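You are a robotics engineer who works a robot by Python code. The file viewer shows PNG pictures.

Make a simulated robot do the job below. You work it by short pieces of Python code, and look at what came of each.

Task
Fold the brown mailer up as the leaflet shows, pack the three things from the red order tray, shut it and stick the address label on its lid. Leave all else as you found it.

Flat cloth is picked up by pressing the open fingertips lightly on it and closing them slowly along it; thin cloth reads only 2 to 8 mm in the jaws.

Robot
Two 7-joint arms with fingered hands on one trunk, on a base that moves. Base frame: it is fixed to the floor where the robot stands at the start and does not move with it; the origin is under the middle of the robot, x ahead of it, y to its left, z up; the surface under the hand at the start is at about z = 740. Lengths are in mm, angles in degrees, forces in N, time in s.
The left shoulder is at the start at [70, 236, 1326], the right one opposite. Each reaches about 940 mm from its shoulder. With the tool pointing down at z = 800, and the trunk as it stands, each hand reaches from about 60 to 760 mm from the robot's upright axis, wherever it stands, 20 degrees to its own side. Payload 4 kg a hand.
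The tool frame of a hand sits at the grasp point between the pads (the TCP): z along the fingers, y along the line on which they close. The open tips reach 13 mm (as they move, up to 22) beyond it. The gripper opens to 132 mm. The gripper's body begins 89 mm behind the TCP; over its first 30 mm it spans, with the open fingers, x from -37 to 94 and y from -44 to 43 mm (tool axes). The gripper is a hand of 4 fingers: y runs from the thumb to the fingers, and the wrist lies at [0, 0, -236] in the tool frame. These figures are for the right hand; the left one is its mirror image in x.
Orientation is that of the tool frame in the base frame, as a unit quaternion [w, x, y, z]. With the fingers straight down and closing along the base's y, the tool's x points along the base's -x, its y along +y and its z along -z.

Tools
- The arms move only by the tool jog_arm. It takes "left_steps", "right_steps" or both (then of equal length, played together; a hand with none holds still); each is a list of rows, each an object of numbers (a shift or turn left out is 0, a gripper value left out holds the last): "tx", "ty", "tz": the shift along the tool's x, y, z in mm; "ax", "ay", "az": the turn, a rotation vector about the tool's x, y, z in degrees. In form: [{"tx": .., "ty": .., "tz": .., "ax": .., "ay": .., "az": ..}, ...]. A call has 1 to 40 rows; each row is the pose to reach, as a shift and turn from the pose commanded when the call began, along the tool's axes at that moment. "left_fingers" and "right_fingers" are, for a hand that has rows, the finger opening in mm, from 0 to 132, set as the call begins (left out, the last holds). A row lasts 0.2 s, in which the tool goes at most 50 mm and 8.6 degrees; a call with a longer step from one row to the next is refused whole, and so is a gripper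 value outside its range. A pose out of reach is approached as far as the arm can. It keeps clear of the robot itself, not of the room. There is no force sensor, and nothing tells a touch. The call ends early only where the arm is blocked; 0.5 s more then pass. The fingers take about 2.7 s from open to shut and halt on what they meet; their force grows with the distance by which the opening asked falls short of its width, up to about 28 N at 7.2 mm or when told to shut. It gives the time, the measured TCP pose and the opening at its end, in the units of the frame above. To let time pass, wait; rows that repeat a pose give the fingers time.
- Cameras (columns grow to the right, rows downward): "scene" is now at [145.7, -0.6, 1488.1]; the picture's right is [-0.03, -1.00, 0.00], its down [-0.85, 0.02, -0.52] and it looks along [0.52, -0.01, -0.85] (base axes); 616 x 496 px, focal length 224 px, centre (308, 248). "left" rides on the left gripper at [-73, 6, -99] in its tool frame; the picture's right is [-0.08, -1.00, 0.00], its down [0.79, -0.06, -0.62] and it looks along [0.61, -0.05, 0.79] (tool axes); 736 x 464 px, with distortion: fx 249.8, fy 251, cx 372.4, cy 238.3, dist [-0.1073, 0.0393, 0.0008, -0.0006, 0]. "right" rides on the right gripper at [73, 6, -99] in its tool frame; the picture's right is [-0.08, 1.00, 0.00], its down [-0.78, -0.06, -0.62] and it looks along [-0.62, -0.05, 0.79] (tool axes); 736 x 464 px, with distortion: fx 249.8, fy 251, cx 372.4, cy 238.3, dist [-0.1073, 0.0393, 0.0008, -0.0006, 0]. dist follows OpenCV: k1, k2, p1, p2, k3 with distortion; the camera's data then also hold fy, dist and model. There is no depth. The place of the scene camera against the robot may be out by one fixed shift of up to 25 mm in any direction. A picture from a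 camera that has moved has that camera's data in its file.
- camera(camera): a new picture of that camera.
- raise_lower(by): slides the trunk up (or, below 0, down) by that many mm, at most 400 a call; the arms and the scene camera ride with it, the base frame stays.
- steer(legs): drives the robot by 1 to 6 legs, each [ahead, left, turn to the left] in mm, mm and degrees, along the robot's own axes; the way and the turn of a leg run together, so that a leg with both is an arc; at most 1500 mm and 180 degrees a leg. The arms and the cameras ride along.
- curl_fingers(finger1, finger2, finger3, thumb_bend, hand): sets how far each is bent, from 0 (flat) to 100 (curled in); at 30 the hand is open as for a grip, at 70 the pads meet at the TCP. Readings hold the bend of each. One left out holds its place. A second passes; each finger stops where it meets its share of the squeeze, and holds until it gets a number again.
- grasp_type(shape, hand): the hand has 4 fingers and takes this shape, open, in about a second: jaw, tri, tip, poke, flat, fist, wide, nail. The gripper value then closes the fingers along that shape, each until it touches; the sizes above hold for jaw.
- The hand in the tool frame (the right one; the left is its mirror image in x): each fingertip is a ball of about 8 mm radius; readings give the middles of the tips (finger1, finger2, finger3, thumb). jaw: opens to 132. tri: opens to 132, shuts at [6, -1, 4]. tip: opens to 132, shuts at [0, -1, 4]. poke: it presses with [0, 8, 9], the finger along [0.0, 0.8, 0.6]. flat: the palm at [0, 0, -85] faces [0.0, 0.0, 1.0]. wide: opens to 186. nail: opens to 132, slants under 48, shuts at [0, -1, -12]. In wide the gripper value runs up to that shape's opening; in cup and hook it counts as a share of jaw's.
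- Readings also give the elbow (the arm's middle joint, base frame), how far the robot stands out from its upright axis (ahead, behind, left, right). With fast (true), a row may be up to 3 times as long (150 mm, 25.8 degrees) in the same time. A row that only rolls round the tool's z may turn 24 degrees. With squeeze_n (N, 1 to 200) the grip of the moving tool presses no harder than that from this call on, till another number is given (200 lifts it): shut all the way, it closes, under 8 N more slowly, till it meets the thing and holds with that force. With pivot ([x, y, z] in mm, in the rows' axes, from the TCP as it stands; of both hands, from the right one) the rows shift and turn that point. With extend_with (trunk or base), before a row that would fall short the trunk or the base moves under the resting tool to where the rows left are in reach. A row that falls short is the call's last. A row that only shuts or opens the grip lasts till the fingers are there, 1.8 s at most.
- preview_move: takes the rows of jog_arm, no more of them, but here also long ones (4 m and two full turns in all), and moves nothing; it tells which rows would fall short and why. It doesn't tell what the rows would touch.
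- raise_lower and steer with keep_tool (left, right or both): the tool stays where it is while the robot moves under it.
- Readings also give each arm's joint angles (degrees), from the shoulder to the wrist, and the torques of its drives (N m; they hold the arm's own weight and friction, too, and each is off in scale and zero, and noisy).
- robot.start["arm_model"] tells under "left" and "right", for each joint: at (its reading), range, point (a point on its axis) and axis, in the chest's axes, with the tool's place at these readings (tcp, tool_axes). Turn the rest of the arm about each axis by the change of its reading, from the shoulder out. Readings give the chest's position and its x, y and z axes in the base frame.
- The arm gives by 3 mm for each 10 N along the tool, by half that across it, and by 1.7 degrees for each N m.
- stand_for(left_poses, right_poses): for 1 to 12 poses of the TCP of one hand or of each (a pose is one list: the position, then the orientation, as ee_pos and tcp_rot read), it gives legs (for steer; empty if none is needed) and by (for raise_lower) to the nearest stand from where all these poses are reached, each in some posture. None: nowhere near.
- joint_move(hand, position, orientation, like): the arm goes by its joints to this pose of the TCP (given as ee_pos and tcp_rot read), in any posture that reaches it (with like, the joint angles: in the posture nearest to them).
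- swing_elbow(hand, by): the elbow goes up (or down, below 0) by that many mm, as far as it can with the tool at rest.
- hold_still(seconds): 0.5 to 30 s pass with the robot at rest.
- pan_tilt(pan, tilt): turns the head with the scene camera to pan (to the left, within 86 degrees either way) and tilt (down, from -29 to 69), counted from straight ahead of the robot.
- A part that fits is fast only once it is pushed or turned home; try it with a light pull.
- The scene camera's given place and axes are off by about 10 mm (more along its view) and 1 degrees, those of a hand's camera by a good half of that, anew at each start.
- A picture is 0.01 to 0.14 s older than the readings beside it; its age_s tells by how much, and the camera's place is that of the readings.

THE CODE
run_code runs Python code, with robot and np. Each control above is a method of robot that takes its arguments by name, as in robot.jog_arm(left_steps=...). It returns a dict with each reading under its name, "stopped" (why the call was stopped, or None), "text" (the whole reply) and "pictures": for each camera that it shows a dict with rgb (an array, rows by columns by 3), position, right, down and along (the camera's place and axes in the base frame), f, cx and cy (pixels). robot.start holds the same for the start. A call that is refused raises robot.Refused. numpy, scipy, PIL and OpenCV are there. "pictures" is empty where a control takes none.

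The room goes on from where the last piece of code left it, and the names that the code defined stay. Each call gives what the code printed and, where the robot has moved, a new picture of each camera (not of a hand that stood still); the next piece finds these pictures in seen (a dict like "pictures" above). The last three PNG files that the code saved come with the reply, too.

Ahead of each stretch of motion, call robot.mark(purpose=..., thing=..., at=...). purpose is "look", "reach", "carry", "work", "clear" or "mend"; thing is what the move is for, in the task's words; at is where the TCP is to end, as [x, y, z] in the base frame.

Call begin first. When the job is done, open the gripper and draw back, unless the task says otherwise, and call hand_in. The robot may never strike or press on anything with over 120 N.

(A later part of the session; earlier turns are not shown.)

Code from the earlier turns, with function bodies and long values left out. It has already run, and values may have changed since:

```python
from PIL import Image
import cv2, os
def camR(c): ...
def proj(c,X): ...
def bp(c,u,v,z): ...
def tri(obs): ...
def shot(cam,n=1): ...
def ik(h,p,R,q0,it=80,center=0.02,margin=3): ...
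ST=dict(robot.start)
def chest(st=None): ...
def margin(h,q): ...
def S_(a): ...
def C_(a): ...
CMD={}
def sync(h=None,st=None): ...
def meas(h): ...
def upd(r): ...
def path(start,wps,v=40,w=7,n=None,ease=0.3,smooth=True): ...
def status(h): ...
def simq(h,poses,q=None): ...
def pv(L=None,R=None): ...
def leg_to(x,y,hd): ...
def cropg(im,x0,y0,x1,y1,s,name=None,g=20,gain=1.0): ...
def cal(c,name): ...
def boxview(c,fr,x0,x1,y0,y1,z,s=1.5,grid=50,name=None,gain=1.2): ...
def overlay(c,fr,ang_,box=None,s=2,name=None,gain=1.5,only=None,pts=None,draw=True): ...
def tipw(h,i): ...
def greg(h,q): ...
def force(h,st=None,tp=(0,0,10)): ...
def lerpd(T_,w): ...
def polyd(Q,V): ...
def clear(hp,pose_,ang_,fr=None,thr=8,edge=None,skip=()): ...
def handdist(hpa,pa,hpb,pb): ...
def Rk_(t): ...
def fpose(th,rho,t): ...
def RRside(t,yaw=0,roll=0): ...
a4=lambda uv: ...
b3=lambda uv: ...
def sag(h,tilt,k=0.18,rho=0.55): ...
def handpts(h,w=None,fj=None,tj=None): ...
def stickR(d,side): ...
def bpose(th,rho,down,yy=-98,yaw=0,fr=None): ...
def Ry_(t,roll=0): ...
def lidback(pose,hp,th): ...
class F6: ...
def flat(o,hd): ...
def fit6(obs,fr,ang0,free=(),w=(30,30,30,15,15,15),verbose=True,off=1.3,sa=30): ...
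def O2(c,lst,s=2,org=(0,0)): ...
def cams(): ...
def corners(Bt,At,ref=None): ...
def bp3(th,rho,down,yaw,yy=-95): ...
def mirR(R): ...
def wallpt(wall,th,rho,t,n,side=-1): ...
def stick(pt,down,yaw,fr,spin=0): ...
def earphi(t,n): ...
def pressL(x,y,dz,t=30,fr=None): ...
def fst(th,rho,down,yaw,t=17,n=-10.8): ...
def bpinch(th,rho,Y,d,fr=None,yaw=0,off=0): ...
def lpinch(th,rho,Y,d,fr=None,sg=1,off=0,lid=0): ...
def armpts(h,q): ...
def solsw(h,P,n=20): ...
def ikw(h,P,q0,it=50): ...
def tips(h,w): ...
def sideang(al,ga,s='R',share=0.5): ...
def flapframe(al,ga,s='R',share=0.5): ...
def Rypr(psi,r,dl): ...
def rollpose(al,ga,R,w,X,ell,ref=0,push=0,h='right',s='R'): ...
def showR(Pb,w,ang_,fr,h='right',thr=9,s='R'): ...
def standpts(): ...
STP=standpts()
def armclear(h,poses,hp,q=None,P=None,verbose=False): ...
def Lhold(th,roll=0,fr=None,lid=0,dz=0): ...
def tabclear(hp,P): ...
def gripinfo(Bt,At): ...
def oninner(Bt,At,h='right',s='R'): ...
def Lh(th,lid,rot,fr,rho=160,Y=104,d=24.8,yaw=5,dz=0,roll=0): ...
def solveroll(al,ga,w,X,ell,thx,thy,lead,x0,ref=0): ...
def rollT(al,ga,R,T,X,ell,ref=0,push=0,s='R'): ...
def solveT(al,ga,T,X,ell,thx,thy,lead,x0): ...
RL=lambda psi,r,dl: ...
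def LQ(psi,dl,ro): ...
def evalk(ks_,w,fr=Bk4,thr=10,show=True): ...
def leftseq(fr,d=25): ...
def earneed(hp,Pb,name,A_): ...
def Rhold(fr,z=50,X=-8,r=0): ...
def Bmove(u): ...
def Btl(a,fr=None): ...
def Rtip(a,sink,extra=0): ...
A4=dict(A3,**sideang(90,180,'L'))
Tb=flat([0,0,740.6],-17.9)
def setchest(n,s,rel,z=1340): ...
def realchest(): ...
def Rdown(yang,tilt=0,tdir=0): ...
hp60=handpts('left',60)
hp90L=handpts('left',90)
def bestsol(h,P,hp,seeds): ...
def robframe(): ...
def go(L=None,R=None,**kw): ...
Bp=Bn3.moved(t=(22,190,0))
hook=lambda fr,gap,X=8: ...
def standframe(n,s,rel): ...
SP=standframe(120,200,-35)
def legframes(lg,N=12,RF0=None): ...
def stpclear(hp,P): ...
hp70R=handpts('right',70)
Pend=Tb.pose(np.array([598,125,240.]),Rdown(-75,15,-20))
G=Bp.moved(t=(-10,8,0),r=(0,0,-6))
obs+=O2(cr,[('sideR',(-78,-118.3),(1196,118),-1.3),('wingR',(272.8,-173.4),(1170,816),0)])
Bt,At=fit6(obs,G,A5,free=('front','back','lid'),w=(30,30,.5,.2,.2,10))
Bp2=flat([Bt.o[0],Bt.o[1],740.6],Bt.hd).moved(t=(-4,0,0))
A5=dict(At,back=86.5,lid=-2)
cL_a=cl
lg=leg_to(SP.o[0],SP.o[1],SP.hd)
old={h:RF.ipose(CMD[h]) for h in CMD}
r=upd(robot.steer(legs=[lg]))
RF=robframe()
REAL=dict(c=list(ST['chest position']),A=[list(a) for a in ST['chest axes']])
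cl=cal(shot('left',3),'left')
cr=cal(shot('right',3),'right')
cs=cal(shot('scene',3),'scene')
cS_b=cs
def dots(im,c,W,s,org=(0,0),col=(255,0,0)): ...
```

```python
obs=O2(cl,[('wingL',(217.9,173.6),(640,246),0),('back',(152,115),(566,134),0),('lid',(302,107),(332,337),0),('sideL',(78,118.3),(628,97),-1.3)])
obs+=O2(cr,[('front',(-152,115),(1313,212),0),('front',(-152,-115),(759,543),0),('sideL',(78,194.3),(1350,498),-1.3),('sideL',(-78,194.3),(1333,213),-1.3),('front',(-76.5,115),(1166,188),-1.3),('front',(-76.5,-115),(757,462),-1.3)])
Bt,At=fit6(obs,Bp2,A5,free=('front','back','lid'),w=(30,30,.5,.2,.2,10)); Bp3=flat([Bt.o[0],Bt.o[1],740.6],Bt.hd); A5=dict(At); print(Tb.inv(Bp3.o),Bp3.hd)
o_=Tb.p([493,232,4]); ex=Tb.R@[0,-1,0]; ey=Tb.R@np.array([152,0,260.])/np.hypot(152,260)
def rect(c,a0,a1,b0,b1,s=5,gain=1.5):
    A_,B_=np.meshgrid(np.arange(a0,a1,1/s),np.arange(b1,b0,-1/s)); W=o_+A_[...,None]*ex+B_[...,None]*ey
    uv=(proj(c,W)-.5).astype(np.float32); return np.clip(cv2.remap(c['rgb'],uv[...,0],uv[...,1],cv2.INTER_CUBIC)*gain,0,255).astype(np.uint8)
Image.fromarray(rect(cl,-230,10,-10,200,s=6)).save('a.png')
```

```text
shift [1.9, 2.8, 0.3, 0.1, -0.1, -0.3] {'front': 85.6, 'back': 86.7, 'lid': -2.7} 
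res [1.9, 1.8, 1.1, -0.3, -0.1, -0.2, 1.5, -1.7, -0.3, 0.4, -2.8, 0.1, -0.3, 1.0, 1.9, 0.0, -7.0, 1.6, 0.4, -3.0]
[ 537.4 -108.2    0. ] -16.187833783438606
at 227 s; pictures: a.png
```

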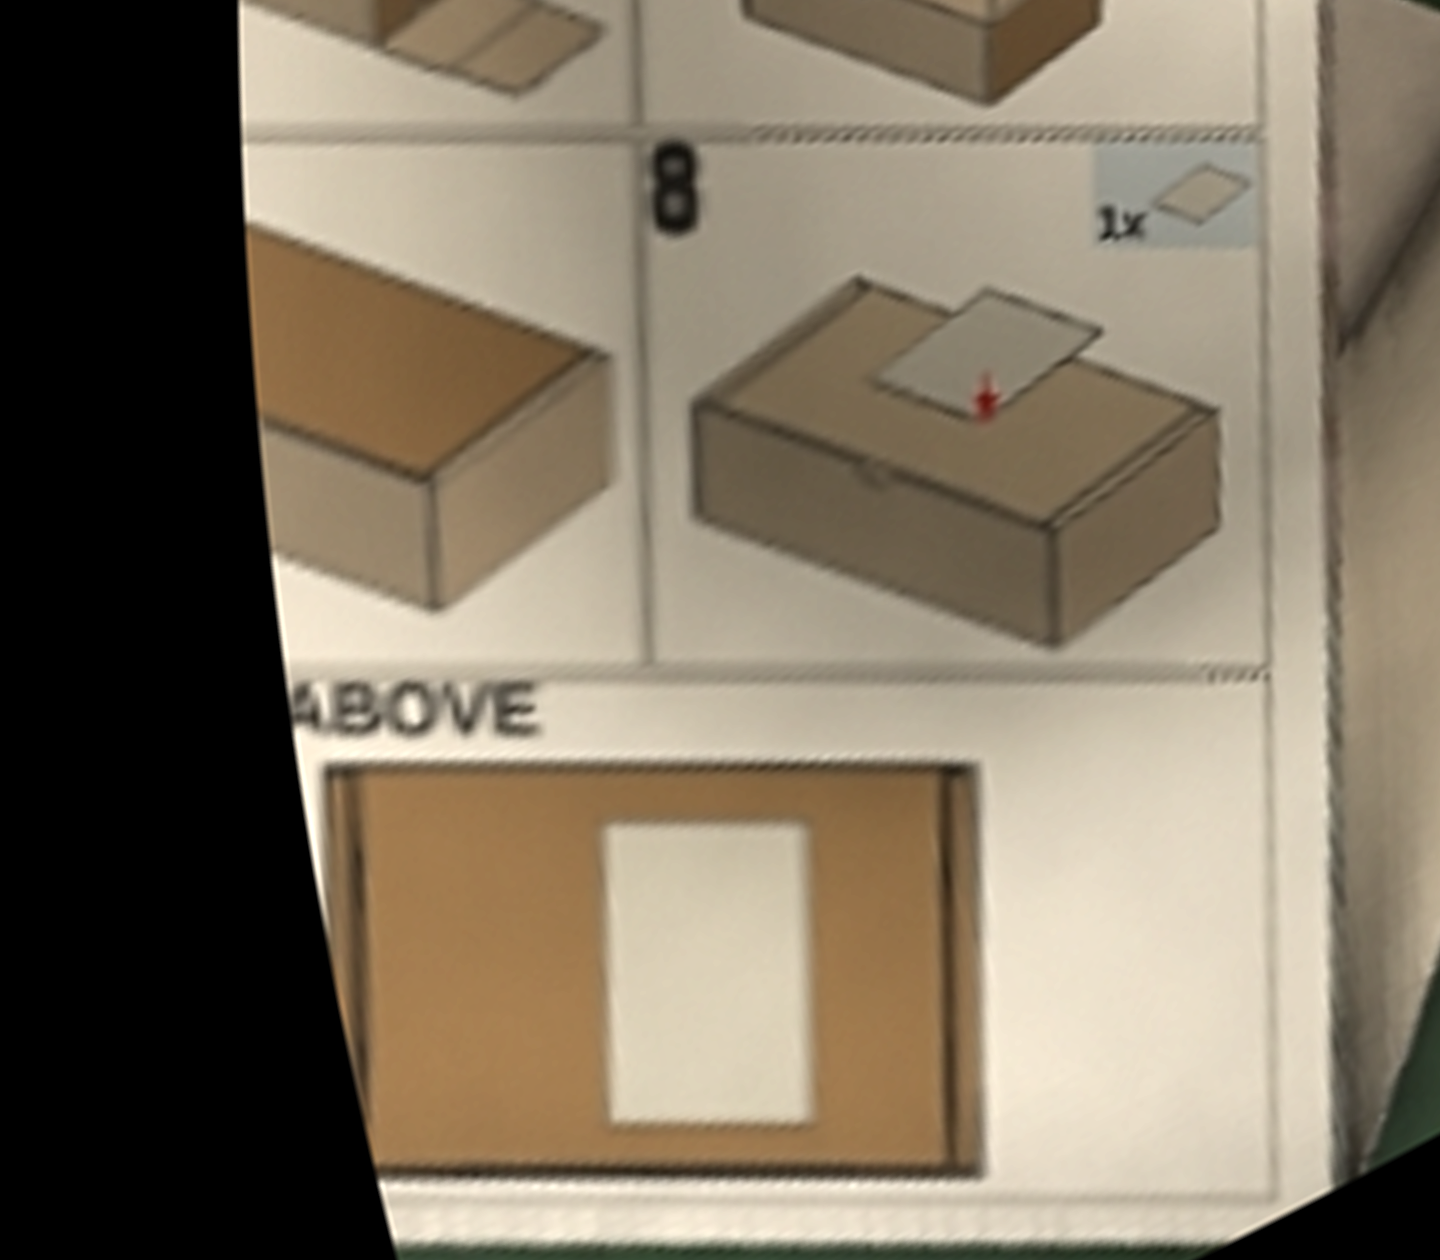

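```python
def TP(pt,ya,t=0,td=0): return Tb.pose(np.array(pt,float),Rdown(ya,t,td))
Lv=path(CMD['left'],[TP([715,150,238],-60,18,-5),TP([815,270,215],-38,16,10),TP([840,400,170],-20,10,15)],v=40,w=8)
print(len(Lv),simq('left',Lv),armclear('left',Lv,hp90L),pv(Lv))
for P_ in Lv: print(Tb.inv(P_[0]).round(0),stpclear(hp90L,P_),clear(hp90L,P_,A5,Bp3,thr=40))
def camat(P,h='left',c=None):
    c=c or cl; p0,R0=meas(h); f=lambda v:P[1]@(R0.T@np.array(v))
    return dict(c,position=P[0]+f(np.array(c['position'])-p0),right=f(c['right']),down=f(c['down']),along=f(c['along']))
print(proj(camat(Lv[-1]),Tb.p([[920,570,25],[860,440,18],[860,600,18],[775,555,22]])).round(0).tolist())
```

```text
13 (array([ 76.,  79., -95.,  89., -66., -11., 115.]), 9) ((26, 'th.1', 2), array([ 76.,  79., -95.,  89., -66., -11., 115.]), array([ 60., 826., 573.])) every row is in reach
[627. 122. 240.] 49 wingL:f1.0tip 30+
[655. 131. 240.] 36 
[685. 140. 239.] 26 
[715. 150. 238.] 30 
[744. 166. 236.] 44 
[770. 193. 231.] 63 
[793. 226. 225.] 82 
[810. 259. 218.] 93 
[822. 288. 210.] 103 
[831. 318. 201.] 116 
[837. 348. 190.] 124 
[840. 375. 180.] 128 
[840. 400. 170.] 129 
[[363.0, 256.0], [381.0, 162.0], [409.0, 264.0], [470.0, 237.0]]
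at 227 s; pictures: scene
```

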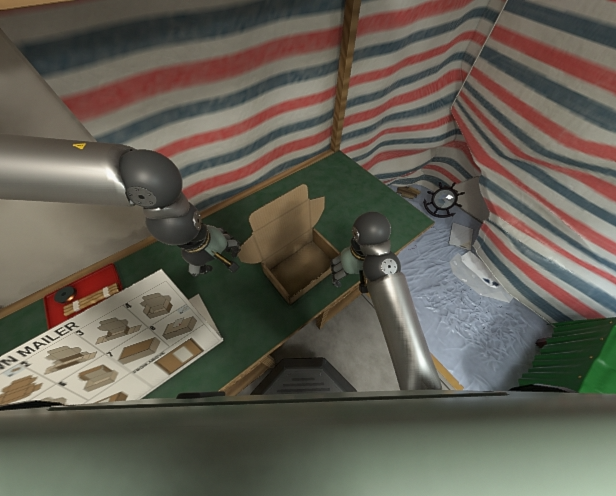

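```python
Lv=path(CMD['left'],[TP([715,135,255],-60,18,-5),TP([815,265,222],-38,16,10),TP([845,410,165],-15,10,15)],v=42,w=8)
print(len(Lv),simq('left',Lv),armclear('left',Lv,hp90L)[0],[clear(hp90L,P_,A5,Bp3,thr=30) for P_ in Lv[:4]])
robot.mark(purpose='reach',thing='bundle of sticks in the red order tray',at=[float(x) for x in Tb.p([860,520,20])])
r=go(Lv,lf=84)
cl=cal(shot('left',3),'left'); cL_c=cl
cropg(cl['rgb'],270,110,540,330,5,name='a.png',gain=1.5); boxview(cl,Tb,700,1000,400,700,15,s=3.5,grid=25,name='b.png',gain=1.5);
```

```text
13 (array([ 75.,  79., -95.,  87., -65., -10., 118.]), 9) (43, 'th.1', 2) ['', '', '', '']
left pos [931.8 130.4 907.3] err [ 1.7 -0.   1.7] rot err [-0.1 -0.1  0.1] w 81.1 q [  98.   79. -122.   90.  -61.   -7.  121.]
at 230 s; pictures: scene, left, a.png, b.png
```

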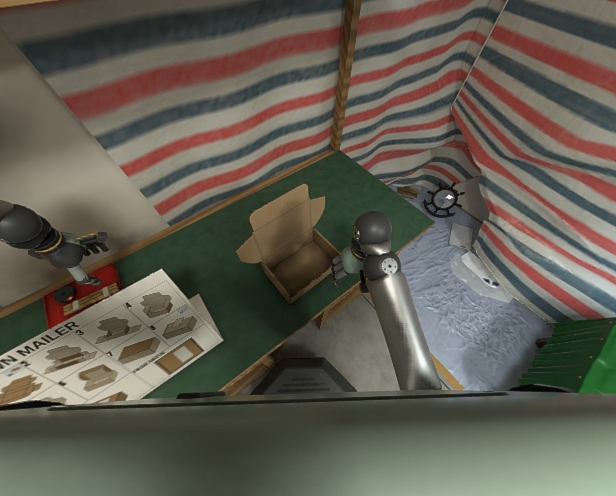

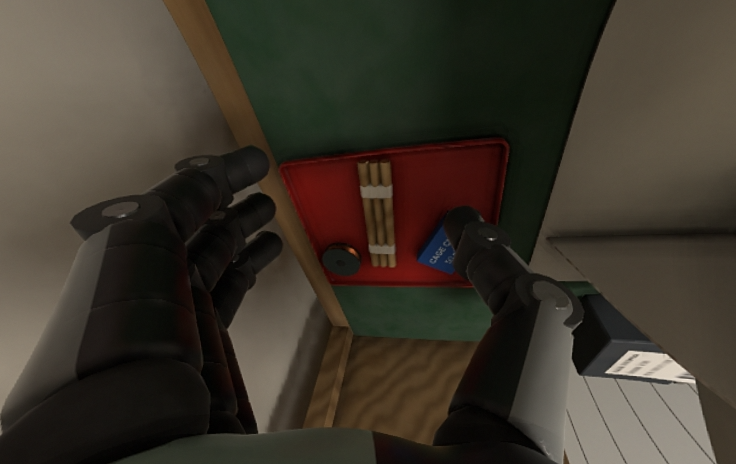

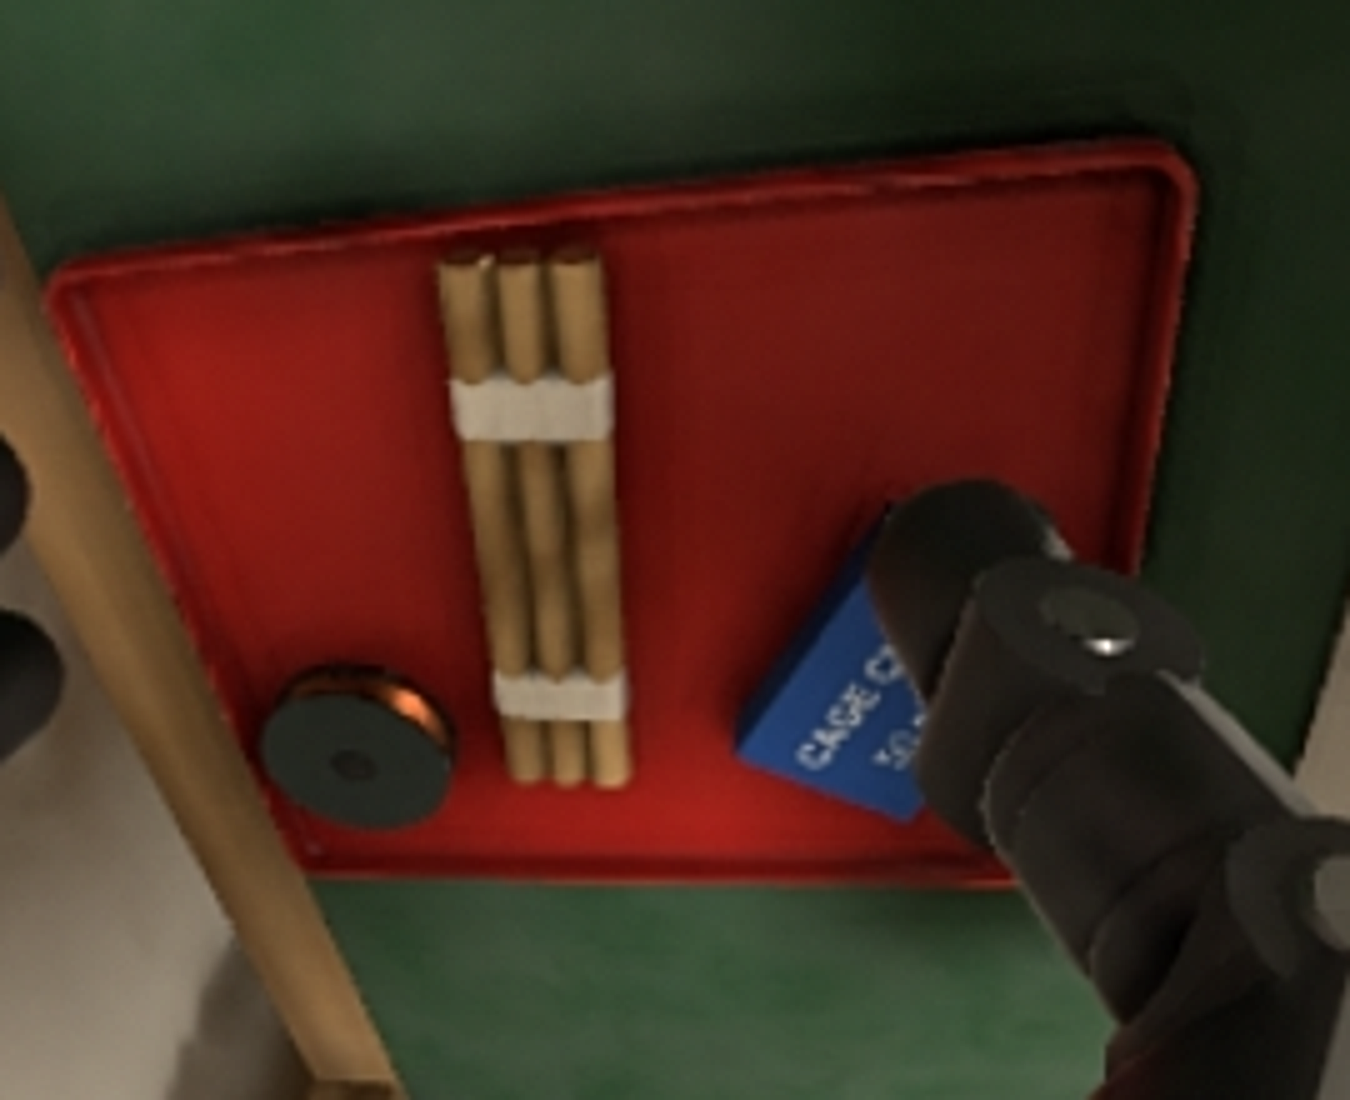

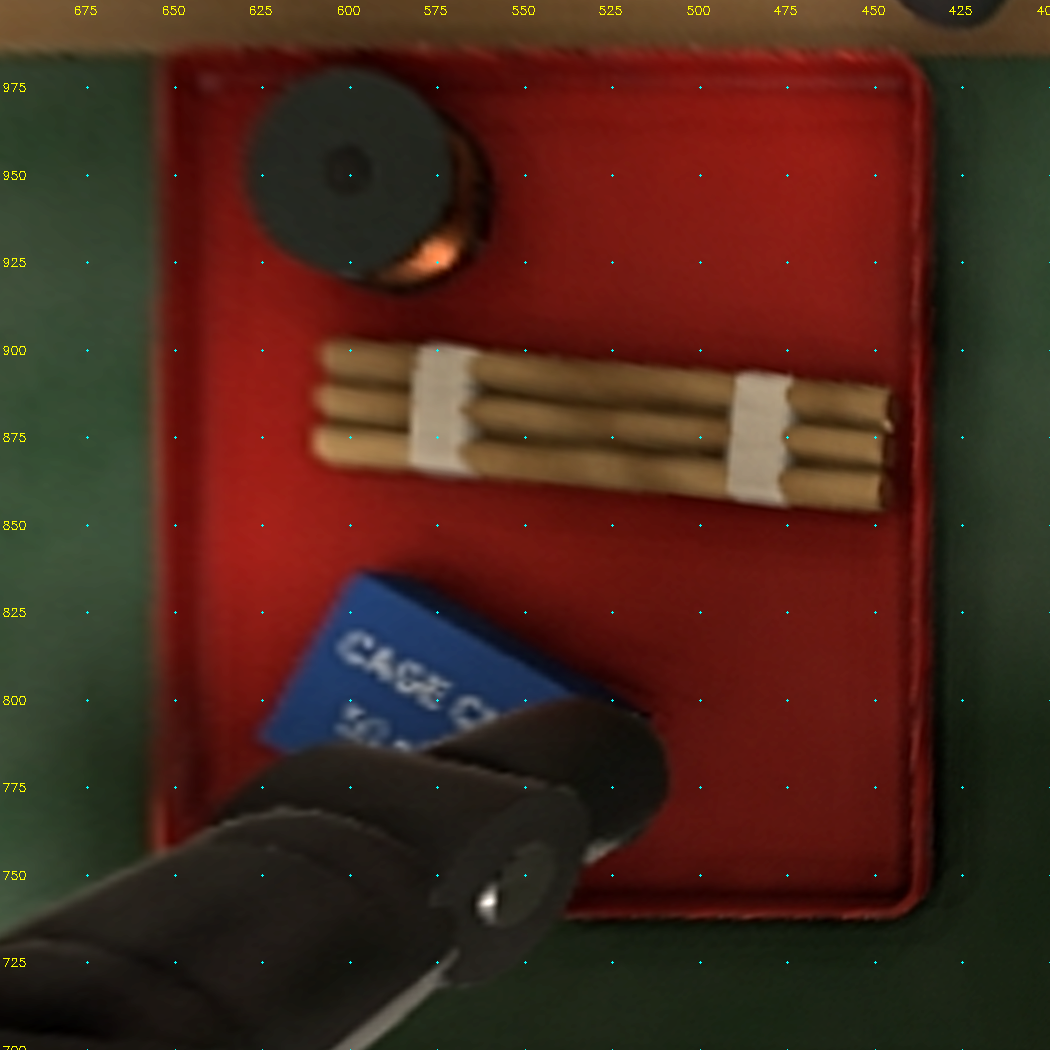

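```python
cs=cal(shot('scene',4),'scene'); cS_c=cs
cropg(cs['rgb'],35,255,135,335,12,name='a.png',gain=1.5); cropg(cL_a['rgb'],335,295,445,345,12,name='b.png',gain=1.3)
f=lambda uv:(cl,270+uv[0]/5,110+uv[1]/5); g=lambda uv:(cS_b,uv[0]/4,160+uv[1]/4)
for nm,a,b in (('band L',(562,695),(303,582)),('band R',(533,412),(424,524)),('spool',(354,765),(255,537)),('tray back right',(55,275),(447,416)),('tray back left',(312,877),(177,551))):
    X,res=tri([f(a),g(b)]); print(nm,Tb.inv(X).round(1),res)
print(Tb.inv(cl['position']).round(0))
```

```text
band L [885.2 581.5   8.3] [array([-0.4,  1.2]), array([0.7, 0.1])]
band R [875.4 486.3  13.9] [array([-0. ,  1.6]), array([ 0.7, -0.1])]
spool [956.1 609.2   7.1] [array([-0.2,  0.3]), array([0.2, 0.1])]
tray back right [988.7 447.5   1.2] [array([1.6, 3.8]), array([ 1.5, -0.6])]
tray back left [988.7 668.9   2.7] [array([ 0.6, -0.7]), array([-0.5, -0.2])]
[812. 340. 259.]
at 230 s; pictures: a.png, b.png
```

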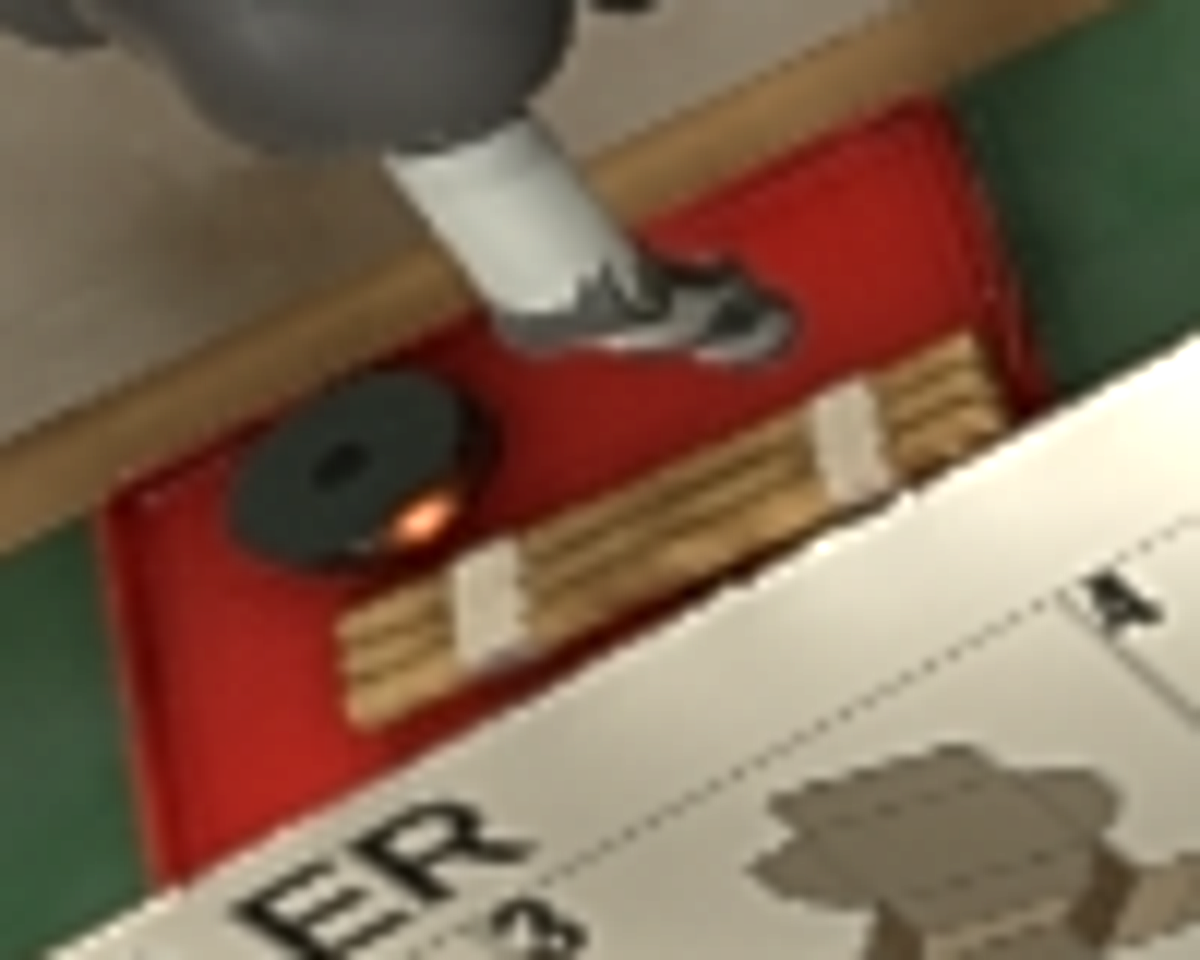

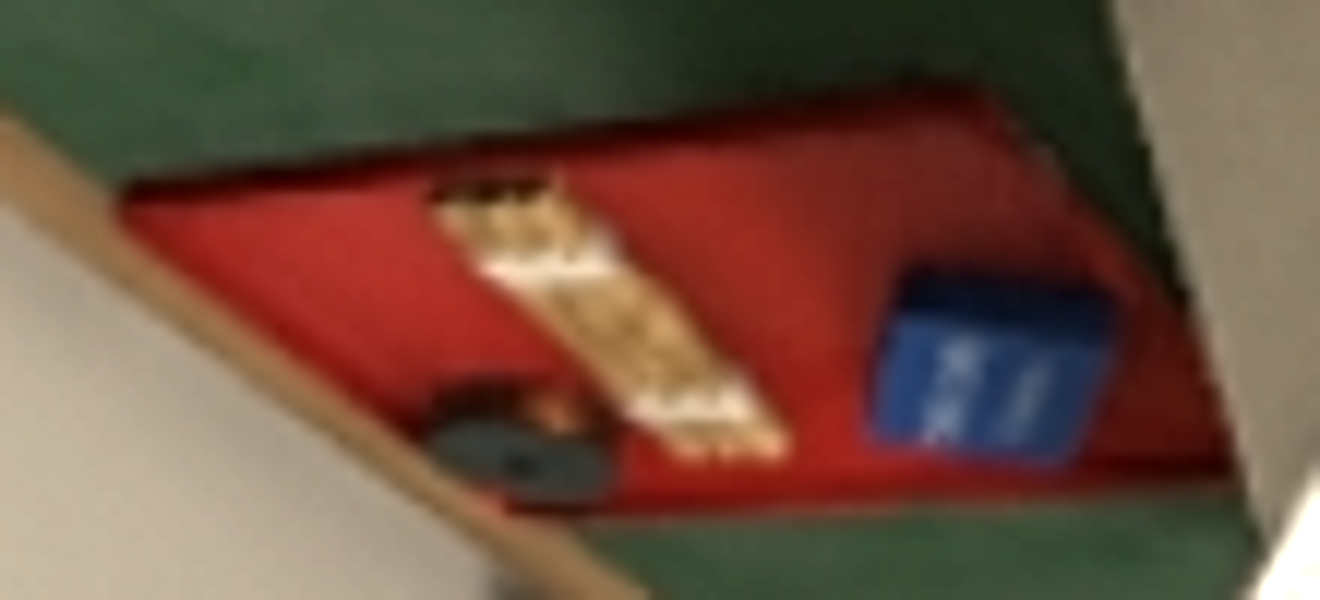

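```python
def BP(pt,ya,t=0,td=0,fr=None): return (fr or Bp3).pose(np.array(pt,float),Rdown(ya,t,td))
def withtrunk(dz): ST['chest position']=[REAL['c'][0],REAL['c'][1],REAL['c'][2]+dz]
for dz in (-60,-85,-110):
    withtrunk(dz); print('dz',dz,'R',clear(hp70R,(CMD['right'][0]+[0,0,dz],CMD['right'][1]),A5,Bp3,thr=45))
    st=(CMD['left'][0]+[0,0,dz],CMD['left'][1])
    for nm,P,up_ in (('blue',TP([785,555,18],-28),TP([800,520,110],-35,5,15)),('spool',TP([940,587,18],-85,12,5),TP([900,520,110],-85,15,10)),('dowel',TP([879,528,16],-4.5),TP([860,490,100],-15,5,15))):
        a=path(st,[P],v=40); q,m=simq('left',a); c1=armclear('left',a[-1:],hp60,q)[0]
        b=path(P,[up_,TP([800,270,225],-90,18,0),TP([700,135,260],-130,22,-30),BP([10,110,200],-165,12,-60),BP([0,40,100],-180),BP([0,40,20],-180)],v=42,w=8.2)
        q2,m2=simq('left',b,q); print('  ',nm,q,m,c1,'|',len(b),q2,m2,armclear('left',b,hp60,q)[0])
realchest()
```

```text
dz -60 R front:f3.0 28-
   blue [ 54.  85. -94.  73. -51.   8.  89.] 24 (75, 'th.2', 0) | 29 [  79.    9. -113.   82.  -64.   -7.   20.] 3 (37, 'cam', 13)
   spool [ 58.  61. -97.  23. -47.  22.  15.] 21 (88, 'fore', 0) | 30 [  79.    9. -113.   82.  -64.   -7.   20.] 4 (34, 'cam', 13)
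   dowel [ 62.  65. -97.  39. -60.  17. 101.] 24 (102, 'fore', 0) | 31 [  79.    9. -113.   82.  -64.   -7.   20.] 3 (35, 'cam', 15)
dz -85 R front:f3.1 23-
   blue [ 60.  88. -96.  76. -55.   7.  89.] 24 (75, 'th.2', 0) | 29 [  83.   10. -114.   85.  -64.   -5.   23.] 3 (37, 'cam', 13)
   spool [ 60.  66. -91.  30. -52.  16.  13.] 23 (85, 'fore', 0) | 30 [  83.   10. -114.   85.  -64.   -5.   23.] 3 (34, 'cam', 13)
   dowel [ 66.  68. -97.  44. -63.  14. 101.] 21 (97, 'fore', 0) | 31 [  83.   10. -114.   85.  -64.   -5.   23.] 3 (35, 'cam', 15)
dz -110 R base:f3.0tip 43+, front:f3.2 21-, table:f1.0tip 21
  ik fails at [ 546.9 -145.8  961.1] 5 1 [-63. 144.  66. 131. -66.  -2.  62.]
  ik fails at [ 523.4 -160.1  945.8] 20 3 [-63. 144.  63. 130. -61.  -2.  56.]
  ik fails at [ 510.2 -178.   927.8] 38 6 [-63. 144.  60. 128. -56.   0.  48.]
  ik fails at [ 499.5 -201.4  901.4] 63 10 [-63. 144.  56. 125. -51.   2.  41.]
  ik fails at [ 492.1 -221.1  871.5] 89 13 [-63. 144.  52. 124. -47.   3.  35.]
  ik fails at [ 489.3 -229.7  842.4] 111 15 [-63. 144.  49. 123. -43.   3.  30.]
  ik fails at [ 489.3 -229.7  814.9] 124 16 [-63. 144.  45. 123. -40.   2.  28.]
  ik fails at [ 489.3 -229.7  787.3] 138 16 [-63. 144.  42. 123. -37.   0.  27.]
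  ik fails at [ 489.3 -229.7  760.6] 156 16 [-63. 144.  40. 126. -36.  -4.  27.]
   blue [ 64.  90. -95.  79. -59.   6.  88.] 23 (74, 'fore', 0) | 29 [-63. 144.  40. 126. -36.  -4.  27.] 3 (37, 'cam', 13)
   spool [ 62.  70. -89.  36. -55.  12.  12.] 23 (79, 'fore', 0) | 30 [  87.   10. -115.   88.  -64.   -2.   26.] 3 (34, 'cam', 13)
   dowel [  71.   71. -100.   48.  -65.   13.  102.] 19 (91, 'fore', 0) | 31 [  87.   10. -115.   88.  -64.   -2.   26.] 3 (35, 'cam', 15)
at 230 s; pictures: none, as the robot has not moved
```

```python
def trace(h,poses,q=None):
    c,A=chest(); q=np.array(ST[h+'_joint angles'] if q is None else q); out=[]
    for p,R in poses:
        q,e,a=ik(h,A.T@(p-c),A.T@R,q,it=20); out.append((q.round(0).astype(int).tolist(),round(margin(h,q)),round(e)))
    return out
withtrunk(-55)
def carrywps(y0,yb): 
    return [TP([800,290,190],y0+(yb-y0)*0.33,14,-25),TP([715,135,240],y0+(yb-y0)*0.58,24,-60),BP([25,135,195],y0+(yb-y0)*0.82,22,-80)]
P=TP([785,555,18],-28); q,_=simq('left',path(CMD['left'],[P]))
b=path(P,[TP([795,525,95],-32,3,0)]+carrywps(-28,-180)+[BP([0,55,105],-180,5,-80),BP([0,50,20],-180)],v=42,w=8.2)
for P_,t in zip(b,trace('left',b,q)): print(Tb.inv(P_[0]).round(0),t,stpclear(hp60,P_),clear(hp60,P_,A5,Bp3,thr=30))
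for P in (TP([940,587,18],-85,14,5),TP([879,528,16],-4.5)): print(simq('left',path(CMD['left'],[P])))
realchest()
```

```text
[788. 548.  45.] ([52, 87, -88, 77, -54, 5, 88], 30, 0) 82 
[791. 538.  73.] ([52, 90, -83, 81, -58, 3, 88], 26, 0) 93 
[795. 525.  95.] ([51, 91, -79, 85, -60, 2, 88], 24, 0) 104 
[799. 506. 112.] ([51, 92, -75, 88, -62, 0, 85], 22, 0) 101 
[803. 480. 127.] ([51, 91, -71, 92, -64, -3, 83], 20, 0) 92 
[806. 447. 141.] ([51, 90, -68, 95, -67, -5, 80], 17, 0) 82 
[807. 409. 154.] ([53, 88, -66, 98, -69, -8, 78], 15, 0) 72 
[807. 369. 166.] ([56, 85, -66, 101, -72, -10, 77], 12, 0) 63 
[805. 330. 177.] ([61, 82, -68, 104, -74, -12, 75], 10, 0) 54 
[801. 294. 188.] ([66, 79, -72, 106, -75, -14, 73], 9, 0) 46 
[793. 262. 201.] ([72, 78, -76, 109, -74, -13, 69], 10, 0) 37 
[780. 229. 214.] ([76, 77, -79, 112, -73, -13, 67], 11, 0) 31 
[763. 196. 226.] ([80, 75, -83, 115, -72, -12, 64], 12, 0) 27 
[742. 166. 236.] ([83, 73, -85, 119, -70, -12, 61], 14, 0) 33 
[718. 138. 240.] ([85, 72, -87, 122, -68, -13, 58], 16, 0) 43 
[689. 115. 238.] ([86, 69, -89, 125, -67, -14, 57], 17, 0) 59 
[652.  91. 231.] ([88, 64, -92, 128, -67, -16, 57], 16, 0) 71 wingL:f1.0tip 24+
[614.  69. 221.] ([88, 59, -95, 131, -66, -18, 57], 13, 0) 92 lid:f3.0tip 30+, wingL:th.0tip 23-
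[581.  48. 209.] ([88, 53, -98, 131, -65, -20, 56], 13, 0) 118 wingL:th.0tip 3+
[560.  30. 197.] ([88, 48, -100, 130, -64, -21, 53], 14, 0) 138 wingL:th.1 15+
[550.  11. 183.] ([89, 42, -102, 125, -65, -19, 49], 19, 0) 151 wingL:th.1 19+
[543. -11. 166.] ([90, 34, -105, 119, -65, -16, 45], 19, 0) 165 lid:th.2 24+, wingL:th.2 20+
[539. -32. 147.] ([90, 28, -107, 112, -65, -13, 40], 19, 0) 178 lid:th.2 21+, wingL:th.2 23+
[536. -46. 126.] ([89, 22, -109, 105, -65, -10, 34], 19, 0) 190 lid:th.2 21+
[536. -53. 103.] ([88, 18, -111, 99, -65, -9, 28], 19, 0) 195 lid:th.2 19+
[536. -56.  78.] ([85, 15, -111, 94, -65, -9, 26], 19, 0) 196 front:f1.1 26+, back:th.1 26+, lid:th.2 17+, spineL:f1.0 27-, innerL:f1.0 27-
[536. -58.  49.] ([81, 13, -111, 89, -65, -9, 23], 19, 0) 197 front:f1.1 21+, earFL:f1.1 30+, back:th.1 16+, lid:th.2 13+, spineL:f1.1 27-, innerL:f1.1 27-
[536. -58.  20.] ([77, 11, -111, 83, -65, -10, 19], 19, 0) 197 base:th.0tip 5+, front:f1.2 17+, earFL:f1.2 30+, back:th.2 11+, lid:th.2 13+, sideL:cam 27-, spineL:f1.2 27-, innerL:f1.2 27-, table:th.0tip 7
(array([ 54.,  65., -91.,  30., -45.,  17.,  16.]), 15)
(array([ 61.,  64., -96.,  37., -59.,  17., 100.]), 16)
at 230 s; pictures: none, as the robot has not moved
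```

```python
robot.mark(purpose='reach',thing='blue box of clips in the red order tray',at=[float(x) for x in Tb.p([790,560,20])])
m0={h:meas(h)[0] for h in CMD}
r=upd(robot.raise_lower(by=-55)); print(r['stopped'],ST['chest position'])
for h in CMD: CMD[h]=(CMD[h][0]+meas(h)[0]-m0[h],CMD[h][1]); print(meas(h)[0]-m0[h])
REAL=dict(c=list(ST['chest position']),A=[list(a) for a in ST['chest axes']])
cL_d=cal(shot('left',3),'left')
Lv=path(CMD['left'],[TP([797,535,72],-28)],v=35,w=8); print(len(Lv),armclear('left',Lv,hp90L)[0])
r=go(Lv)
cl=cal(shot('left',3),'left'); cL_e=cl
cropg(cL_d['rgb'],260,100,560,340,4,name='a.png',gain=1.5); cropg(cl['rgb'],180,60,520,340,4,name='b.png',gain=1.6);
```

```text
None [184.5, 148.1, 1283.9]
[ -0.8   1.  -54.7]
[  0.7  -1.  -55.2]
5 (95, 'th.1', 4)
left pos [924.1 262.6 812.8] err [ 1.2 -1.5  0.2] rot err [-0.3  0.1 -0.3] w 81.1 q [  91.   88. -122.   79.  -59.    6.   90.]
at 233 s; pictures: scene, right, left, a.png, b.png
```

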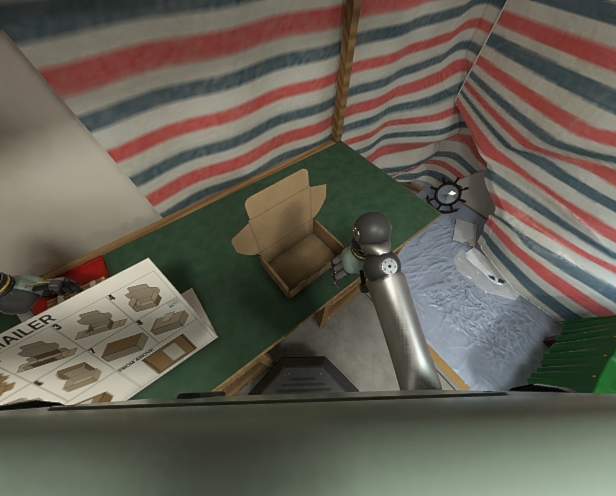

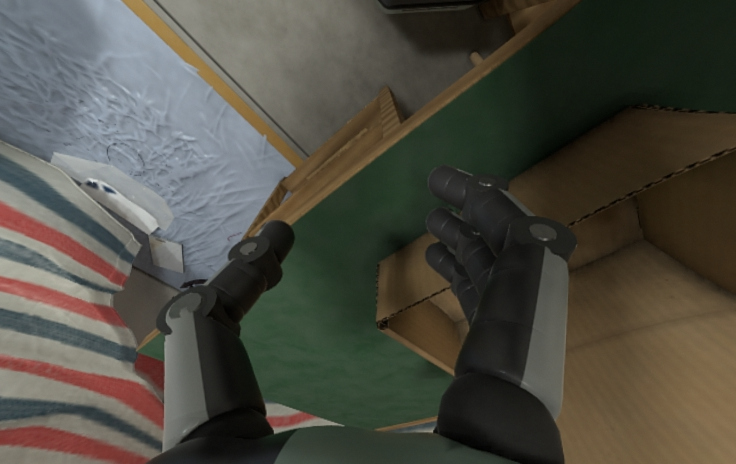

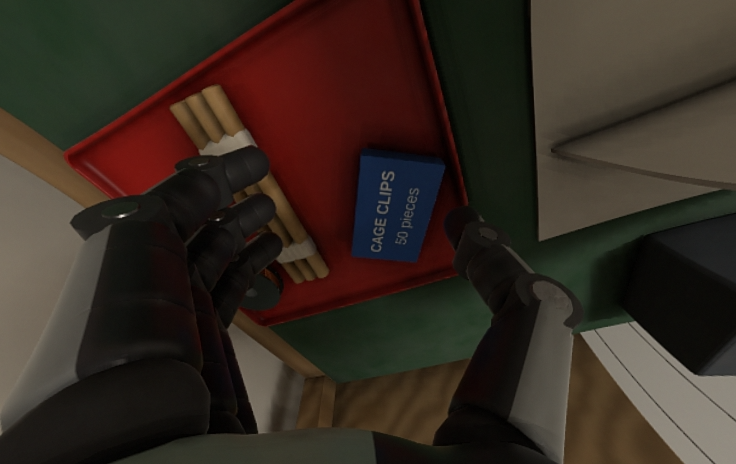

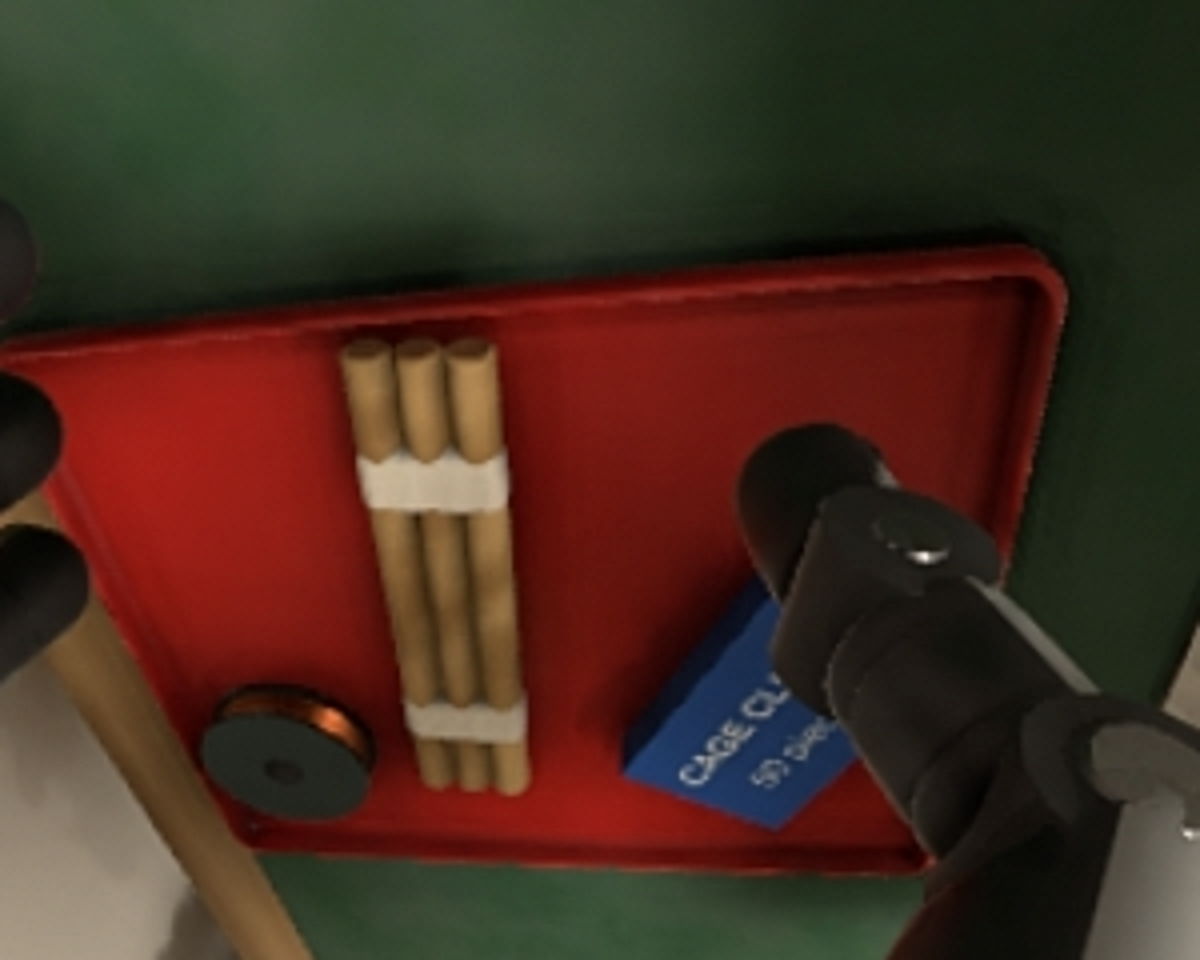

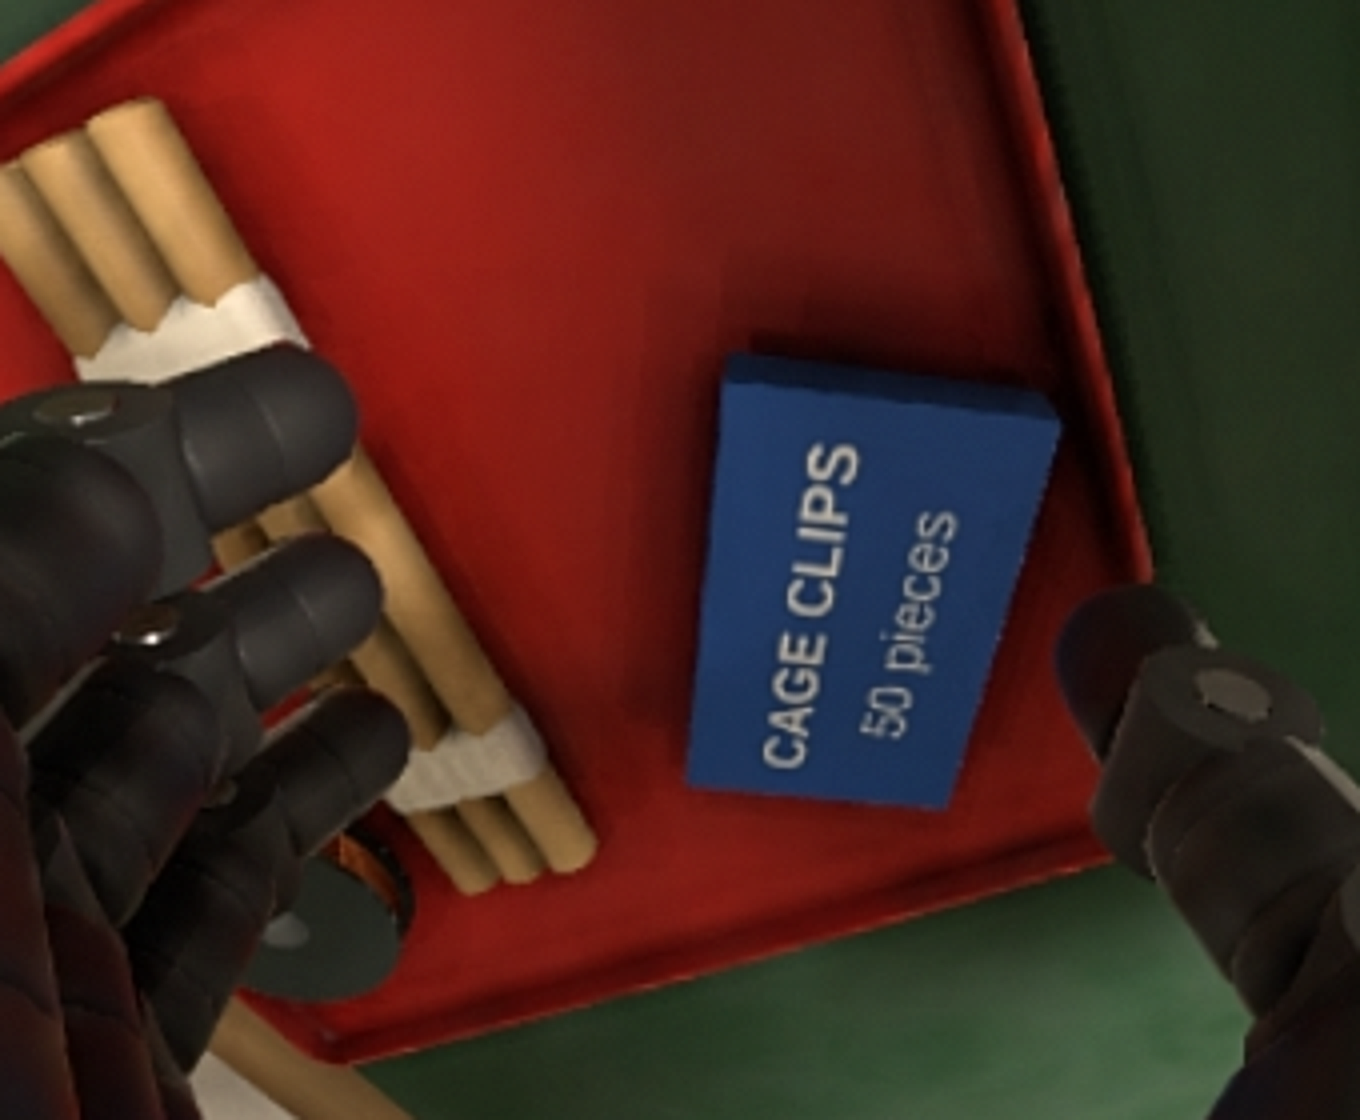

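```python
fc=lambda uv:(cL_c,270+uv[0]/5,110+uv[1]/5); fd=lambda uv:(cL_d,260+uv[0]/4,100+uv[1]/4); fe=lambda uv:(cL_e,180+uv[0]/4,60+uv[1]/4)
PTS={}
for nm,ob in {'blue far-left':[fc((738,751)),fd((624,773)),fe((688,784))],'blue near-left':[fc((905,823)),fd((773,829)),fe((948,809))],'spool hole':[fc((354,765)),fd((284,770)),fe((284,930))],'band L':[fc((562,695)),fd((466,722)),fe((455,772))],'band R mid':[fc((528,386)),fd((428,463)),fe((150,331))],'dowel mid end':[fc((519,262)),fd((419,355)),fe((50,146))],'tray back left':[fc((310,876)),fd((254,851)),fe((335,1064))]}.items():
    X,res=tri(ob); PTS[nm]=Tb.inv(X); print(nm,Tb.inv(X).round(1),[r_.tolist() for r_ in res])
zt=(PTS['blue far-left'][2]+PTS['blue near-left'][2])/2
C4=np.array([Tb.inv(bp(*fe(uv),740.6+zt)) for uv in ((688,784),(948,809),(1060,424),(722,379))]); print(C4.round(1),[np.linalg.norm(C4[i]-C4[i-1]).round(1) for i in range(4)],C4.mean(0).round(1))
d=(C4[0]+C4[3]-C4[1]-C4[2])/2; print('closing',np.degrees(np.arctan2(d[1],d[0])))
# height of the box from its bottom edge
for z in (0,2,4,6): print(z,(Tb.inv(bp(*fe((727,353)),740.6+z))-C4[3]).round(1),(Tb.inv(bp(*fe((1041,396)),740.6+z))-C4[2]).round(1))
boxview(cL_e,Tb,700,1000,400,700,14,s=3.5,grid=25,name='b.png',gain=1.5);
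```

```text
blue far-left [835.4 591.9  18.7] [[0.0, 0.0], [-0.3, 0.3], [0.3, -0.6]]
blue near-left [789.7 624.5  15.7] [[0.1, -0.6], [0.2, 0.1], [-0.1, 0.9]]
spool hole [949.4 597.7  16.4] [[0.4, -0.4], [-0.6, 0.4], [0.2, 0.0]]
band L [882.1 573.5  14. ] [[0.3, -0.1], [-0.4, 0.1], [0.0, 0.1]]
band R mid [873.4 475.   16.6] [[0.5, -0.7], [-0.6, 0.6], [0.1, 0.4]]
dowel mid end [870.8 447.8  12.5] [[0.9, -0.5], [-0.7, 0.2], [-0.2, 0.8]]
tray back left [981.5 654.3  13.3] [[0.8, -0.9], [-0.8, 0.1], [0.1, 1.1]]
[[836.7 593.6  17.2]
 [789.1 622.1  17.2]
 [746.5 548.   17.2]
 [794.  519.7  17.2]] [np.float64(85.4), np.float64(55.4), np.float64(85.5), np.float64(55.3)] [791.6 570.9  17.2]
closing -30.89365656969524
0 [  0.4   1.3 -17.2] [ -0.3   1.8 -17.2]
2 [  0.1   0.7 -15.2] [ -0.    0.9 -15.2]
4 [ -0.3   0.2 -13.2] [  0.2   0.  -13.2]
6 [ -0.6  -0.4 -11.2] [  0.4  -0.8 -11.2]
at 233 s; pictures: b.png
```

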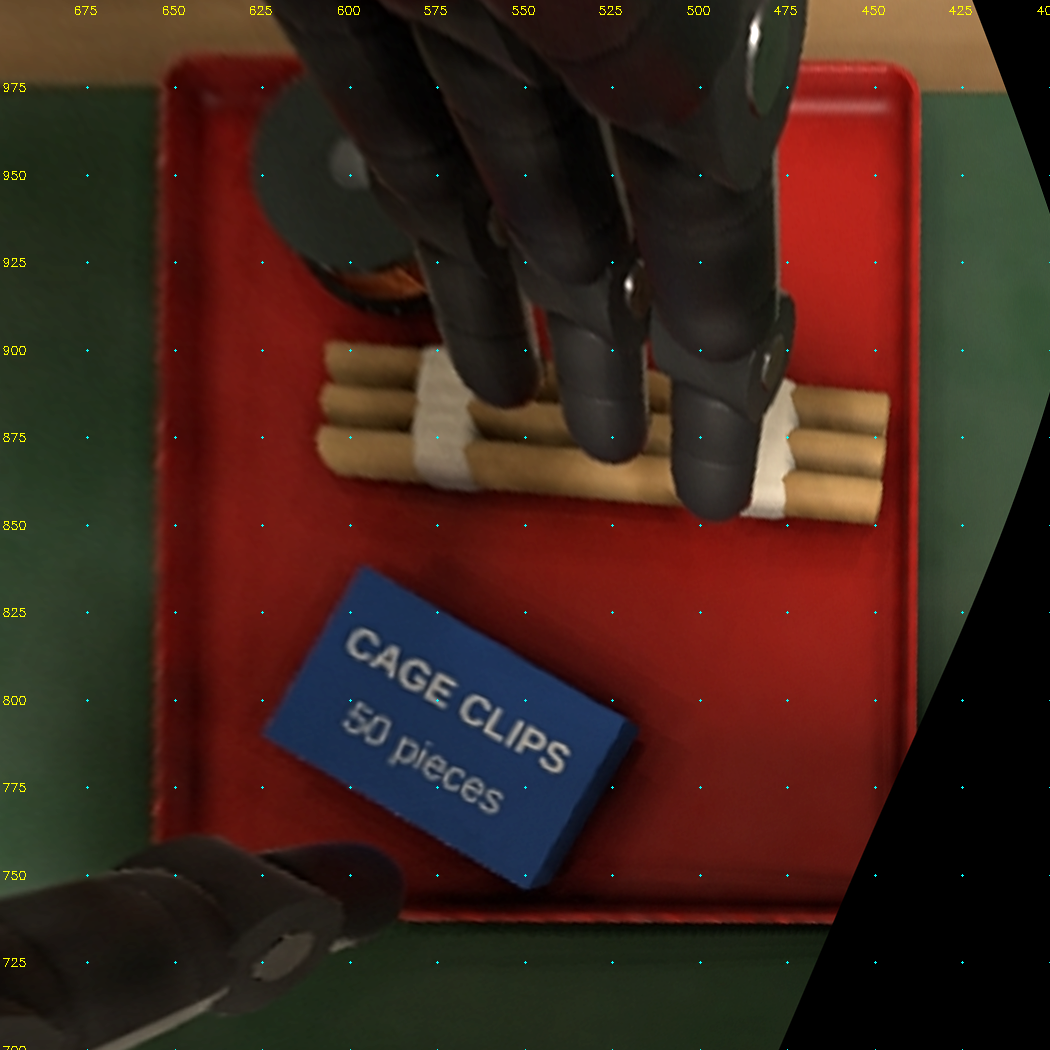

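```python
cb=C4.mean(0)[:2]; ycl=-30.9; ax_=np.array([C_(ycl+90),S_(ycl+90)]); cd=np.array([C_(ycl),S_(ycl)])
g=cb+9*ax_+2.0*cd
Pg=TP([g[0],g[1],16.0],ycl)
Ld=path(CMD['left'],[TP([g[0],g[1]-3,42],ycl),Pg],v=[22,11],w=8); print(len(Ld),[Tb.inv(p[0]).round(0).tolist() for p in Ld])
f0=force('left')[0]
r=go(Ld,lf=66); print(Tb.R.T@(force('left')[0]-f0),Tb.inv(np.array([tipw('left',i) for i in range(4)])).round(1).tolist())
cl=cal(shot('left',2),'left'); cropg(cl['rgb'],200,100,540,340,4,name='a.png',gain=1.7);
```

```text
6 [[797.0, 551.0, 63.0], [798.0, 567.0, 52.0], [798.0, 575.0, 41.0], [798.0, 576.0, 31.0], [798.0, 577.0, 22.0], [798.0, 578.0, 16.0]]
left pos [937.5 301.8 757.3] err [ 0.7 -2.6  0.7] rot err [-0.4 -0.2  0. ] w 65.2 q [  81.   83. -126.   69.  -45.   14.   87.]
[ 0.5 -0.2  3.8] [[823.3, 534.6, 12.5], [834.3, 554.3, 12.1], [845.7, 575.0, 12.0], [763.5, 596.9, 13.7]]
at 234 s; pictures: scene, left, a.png
```

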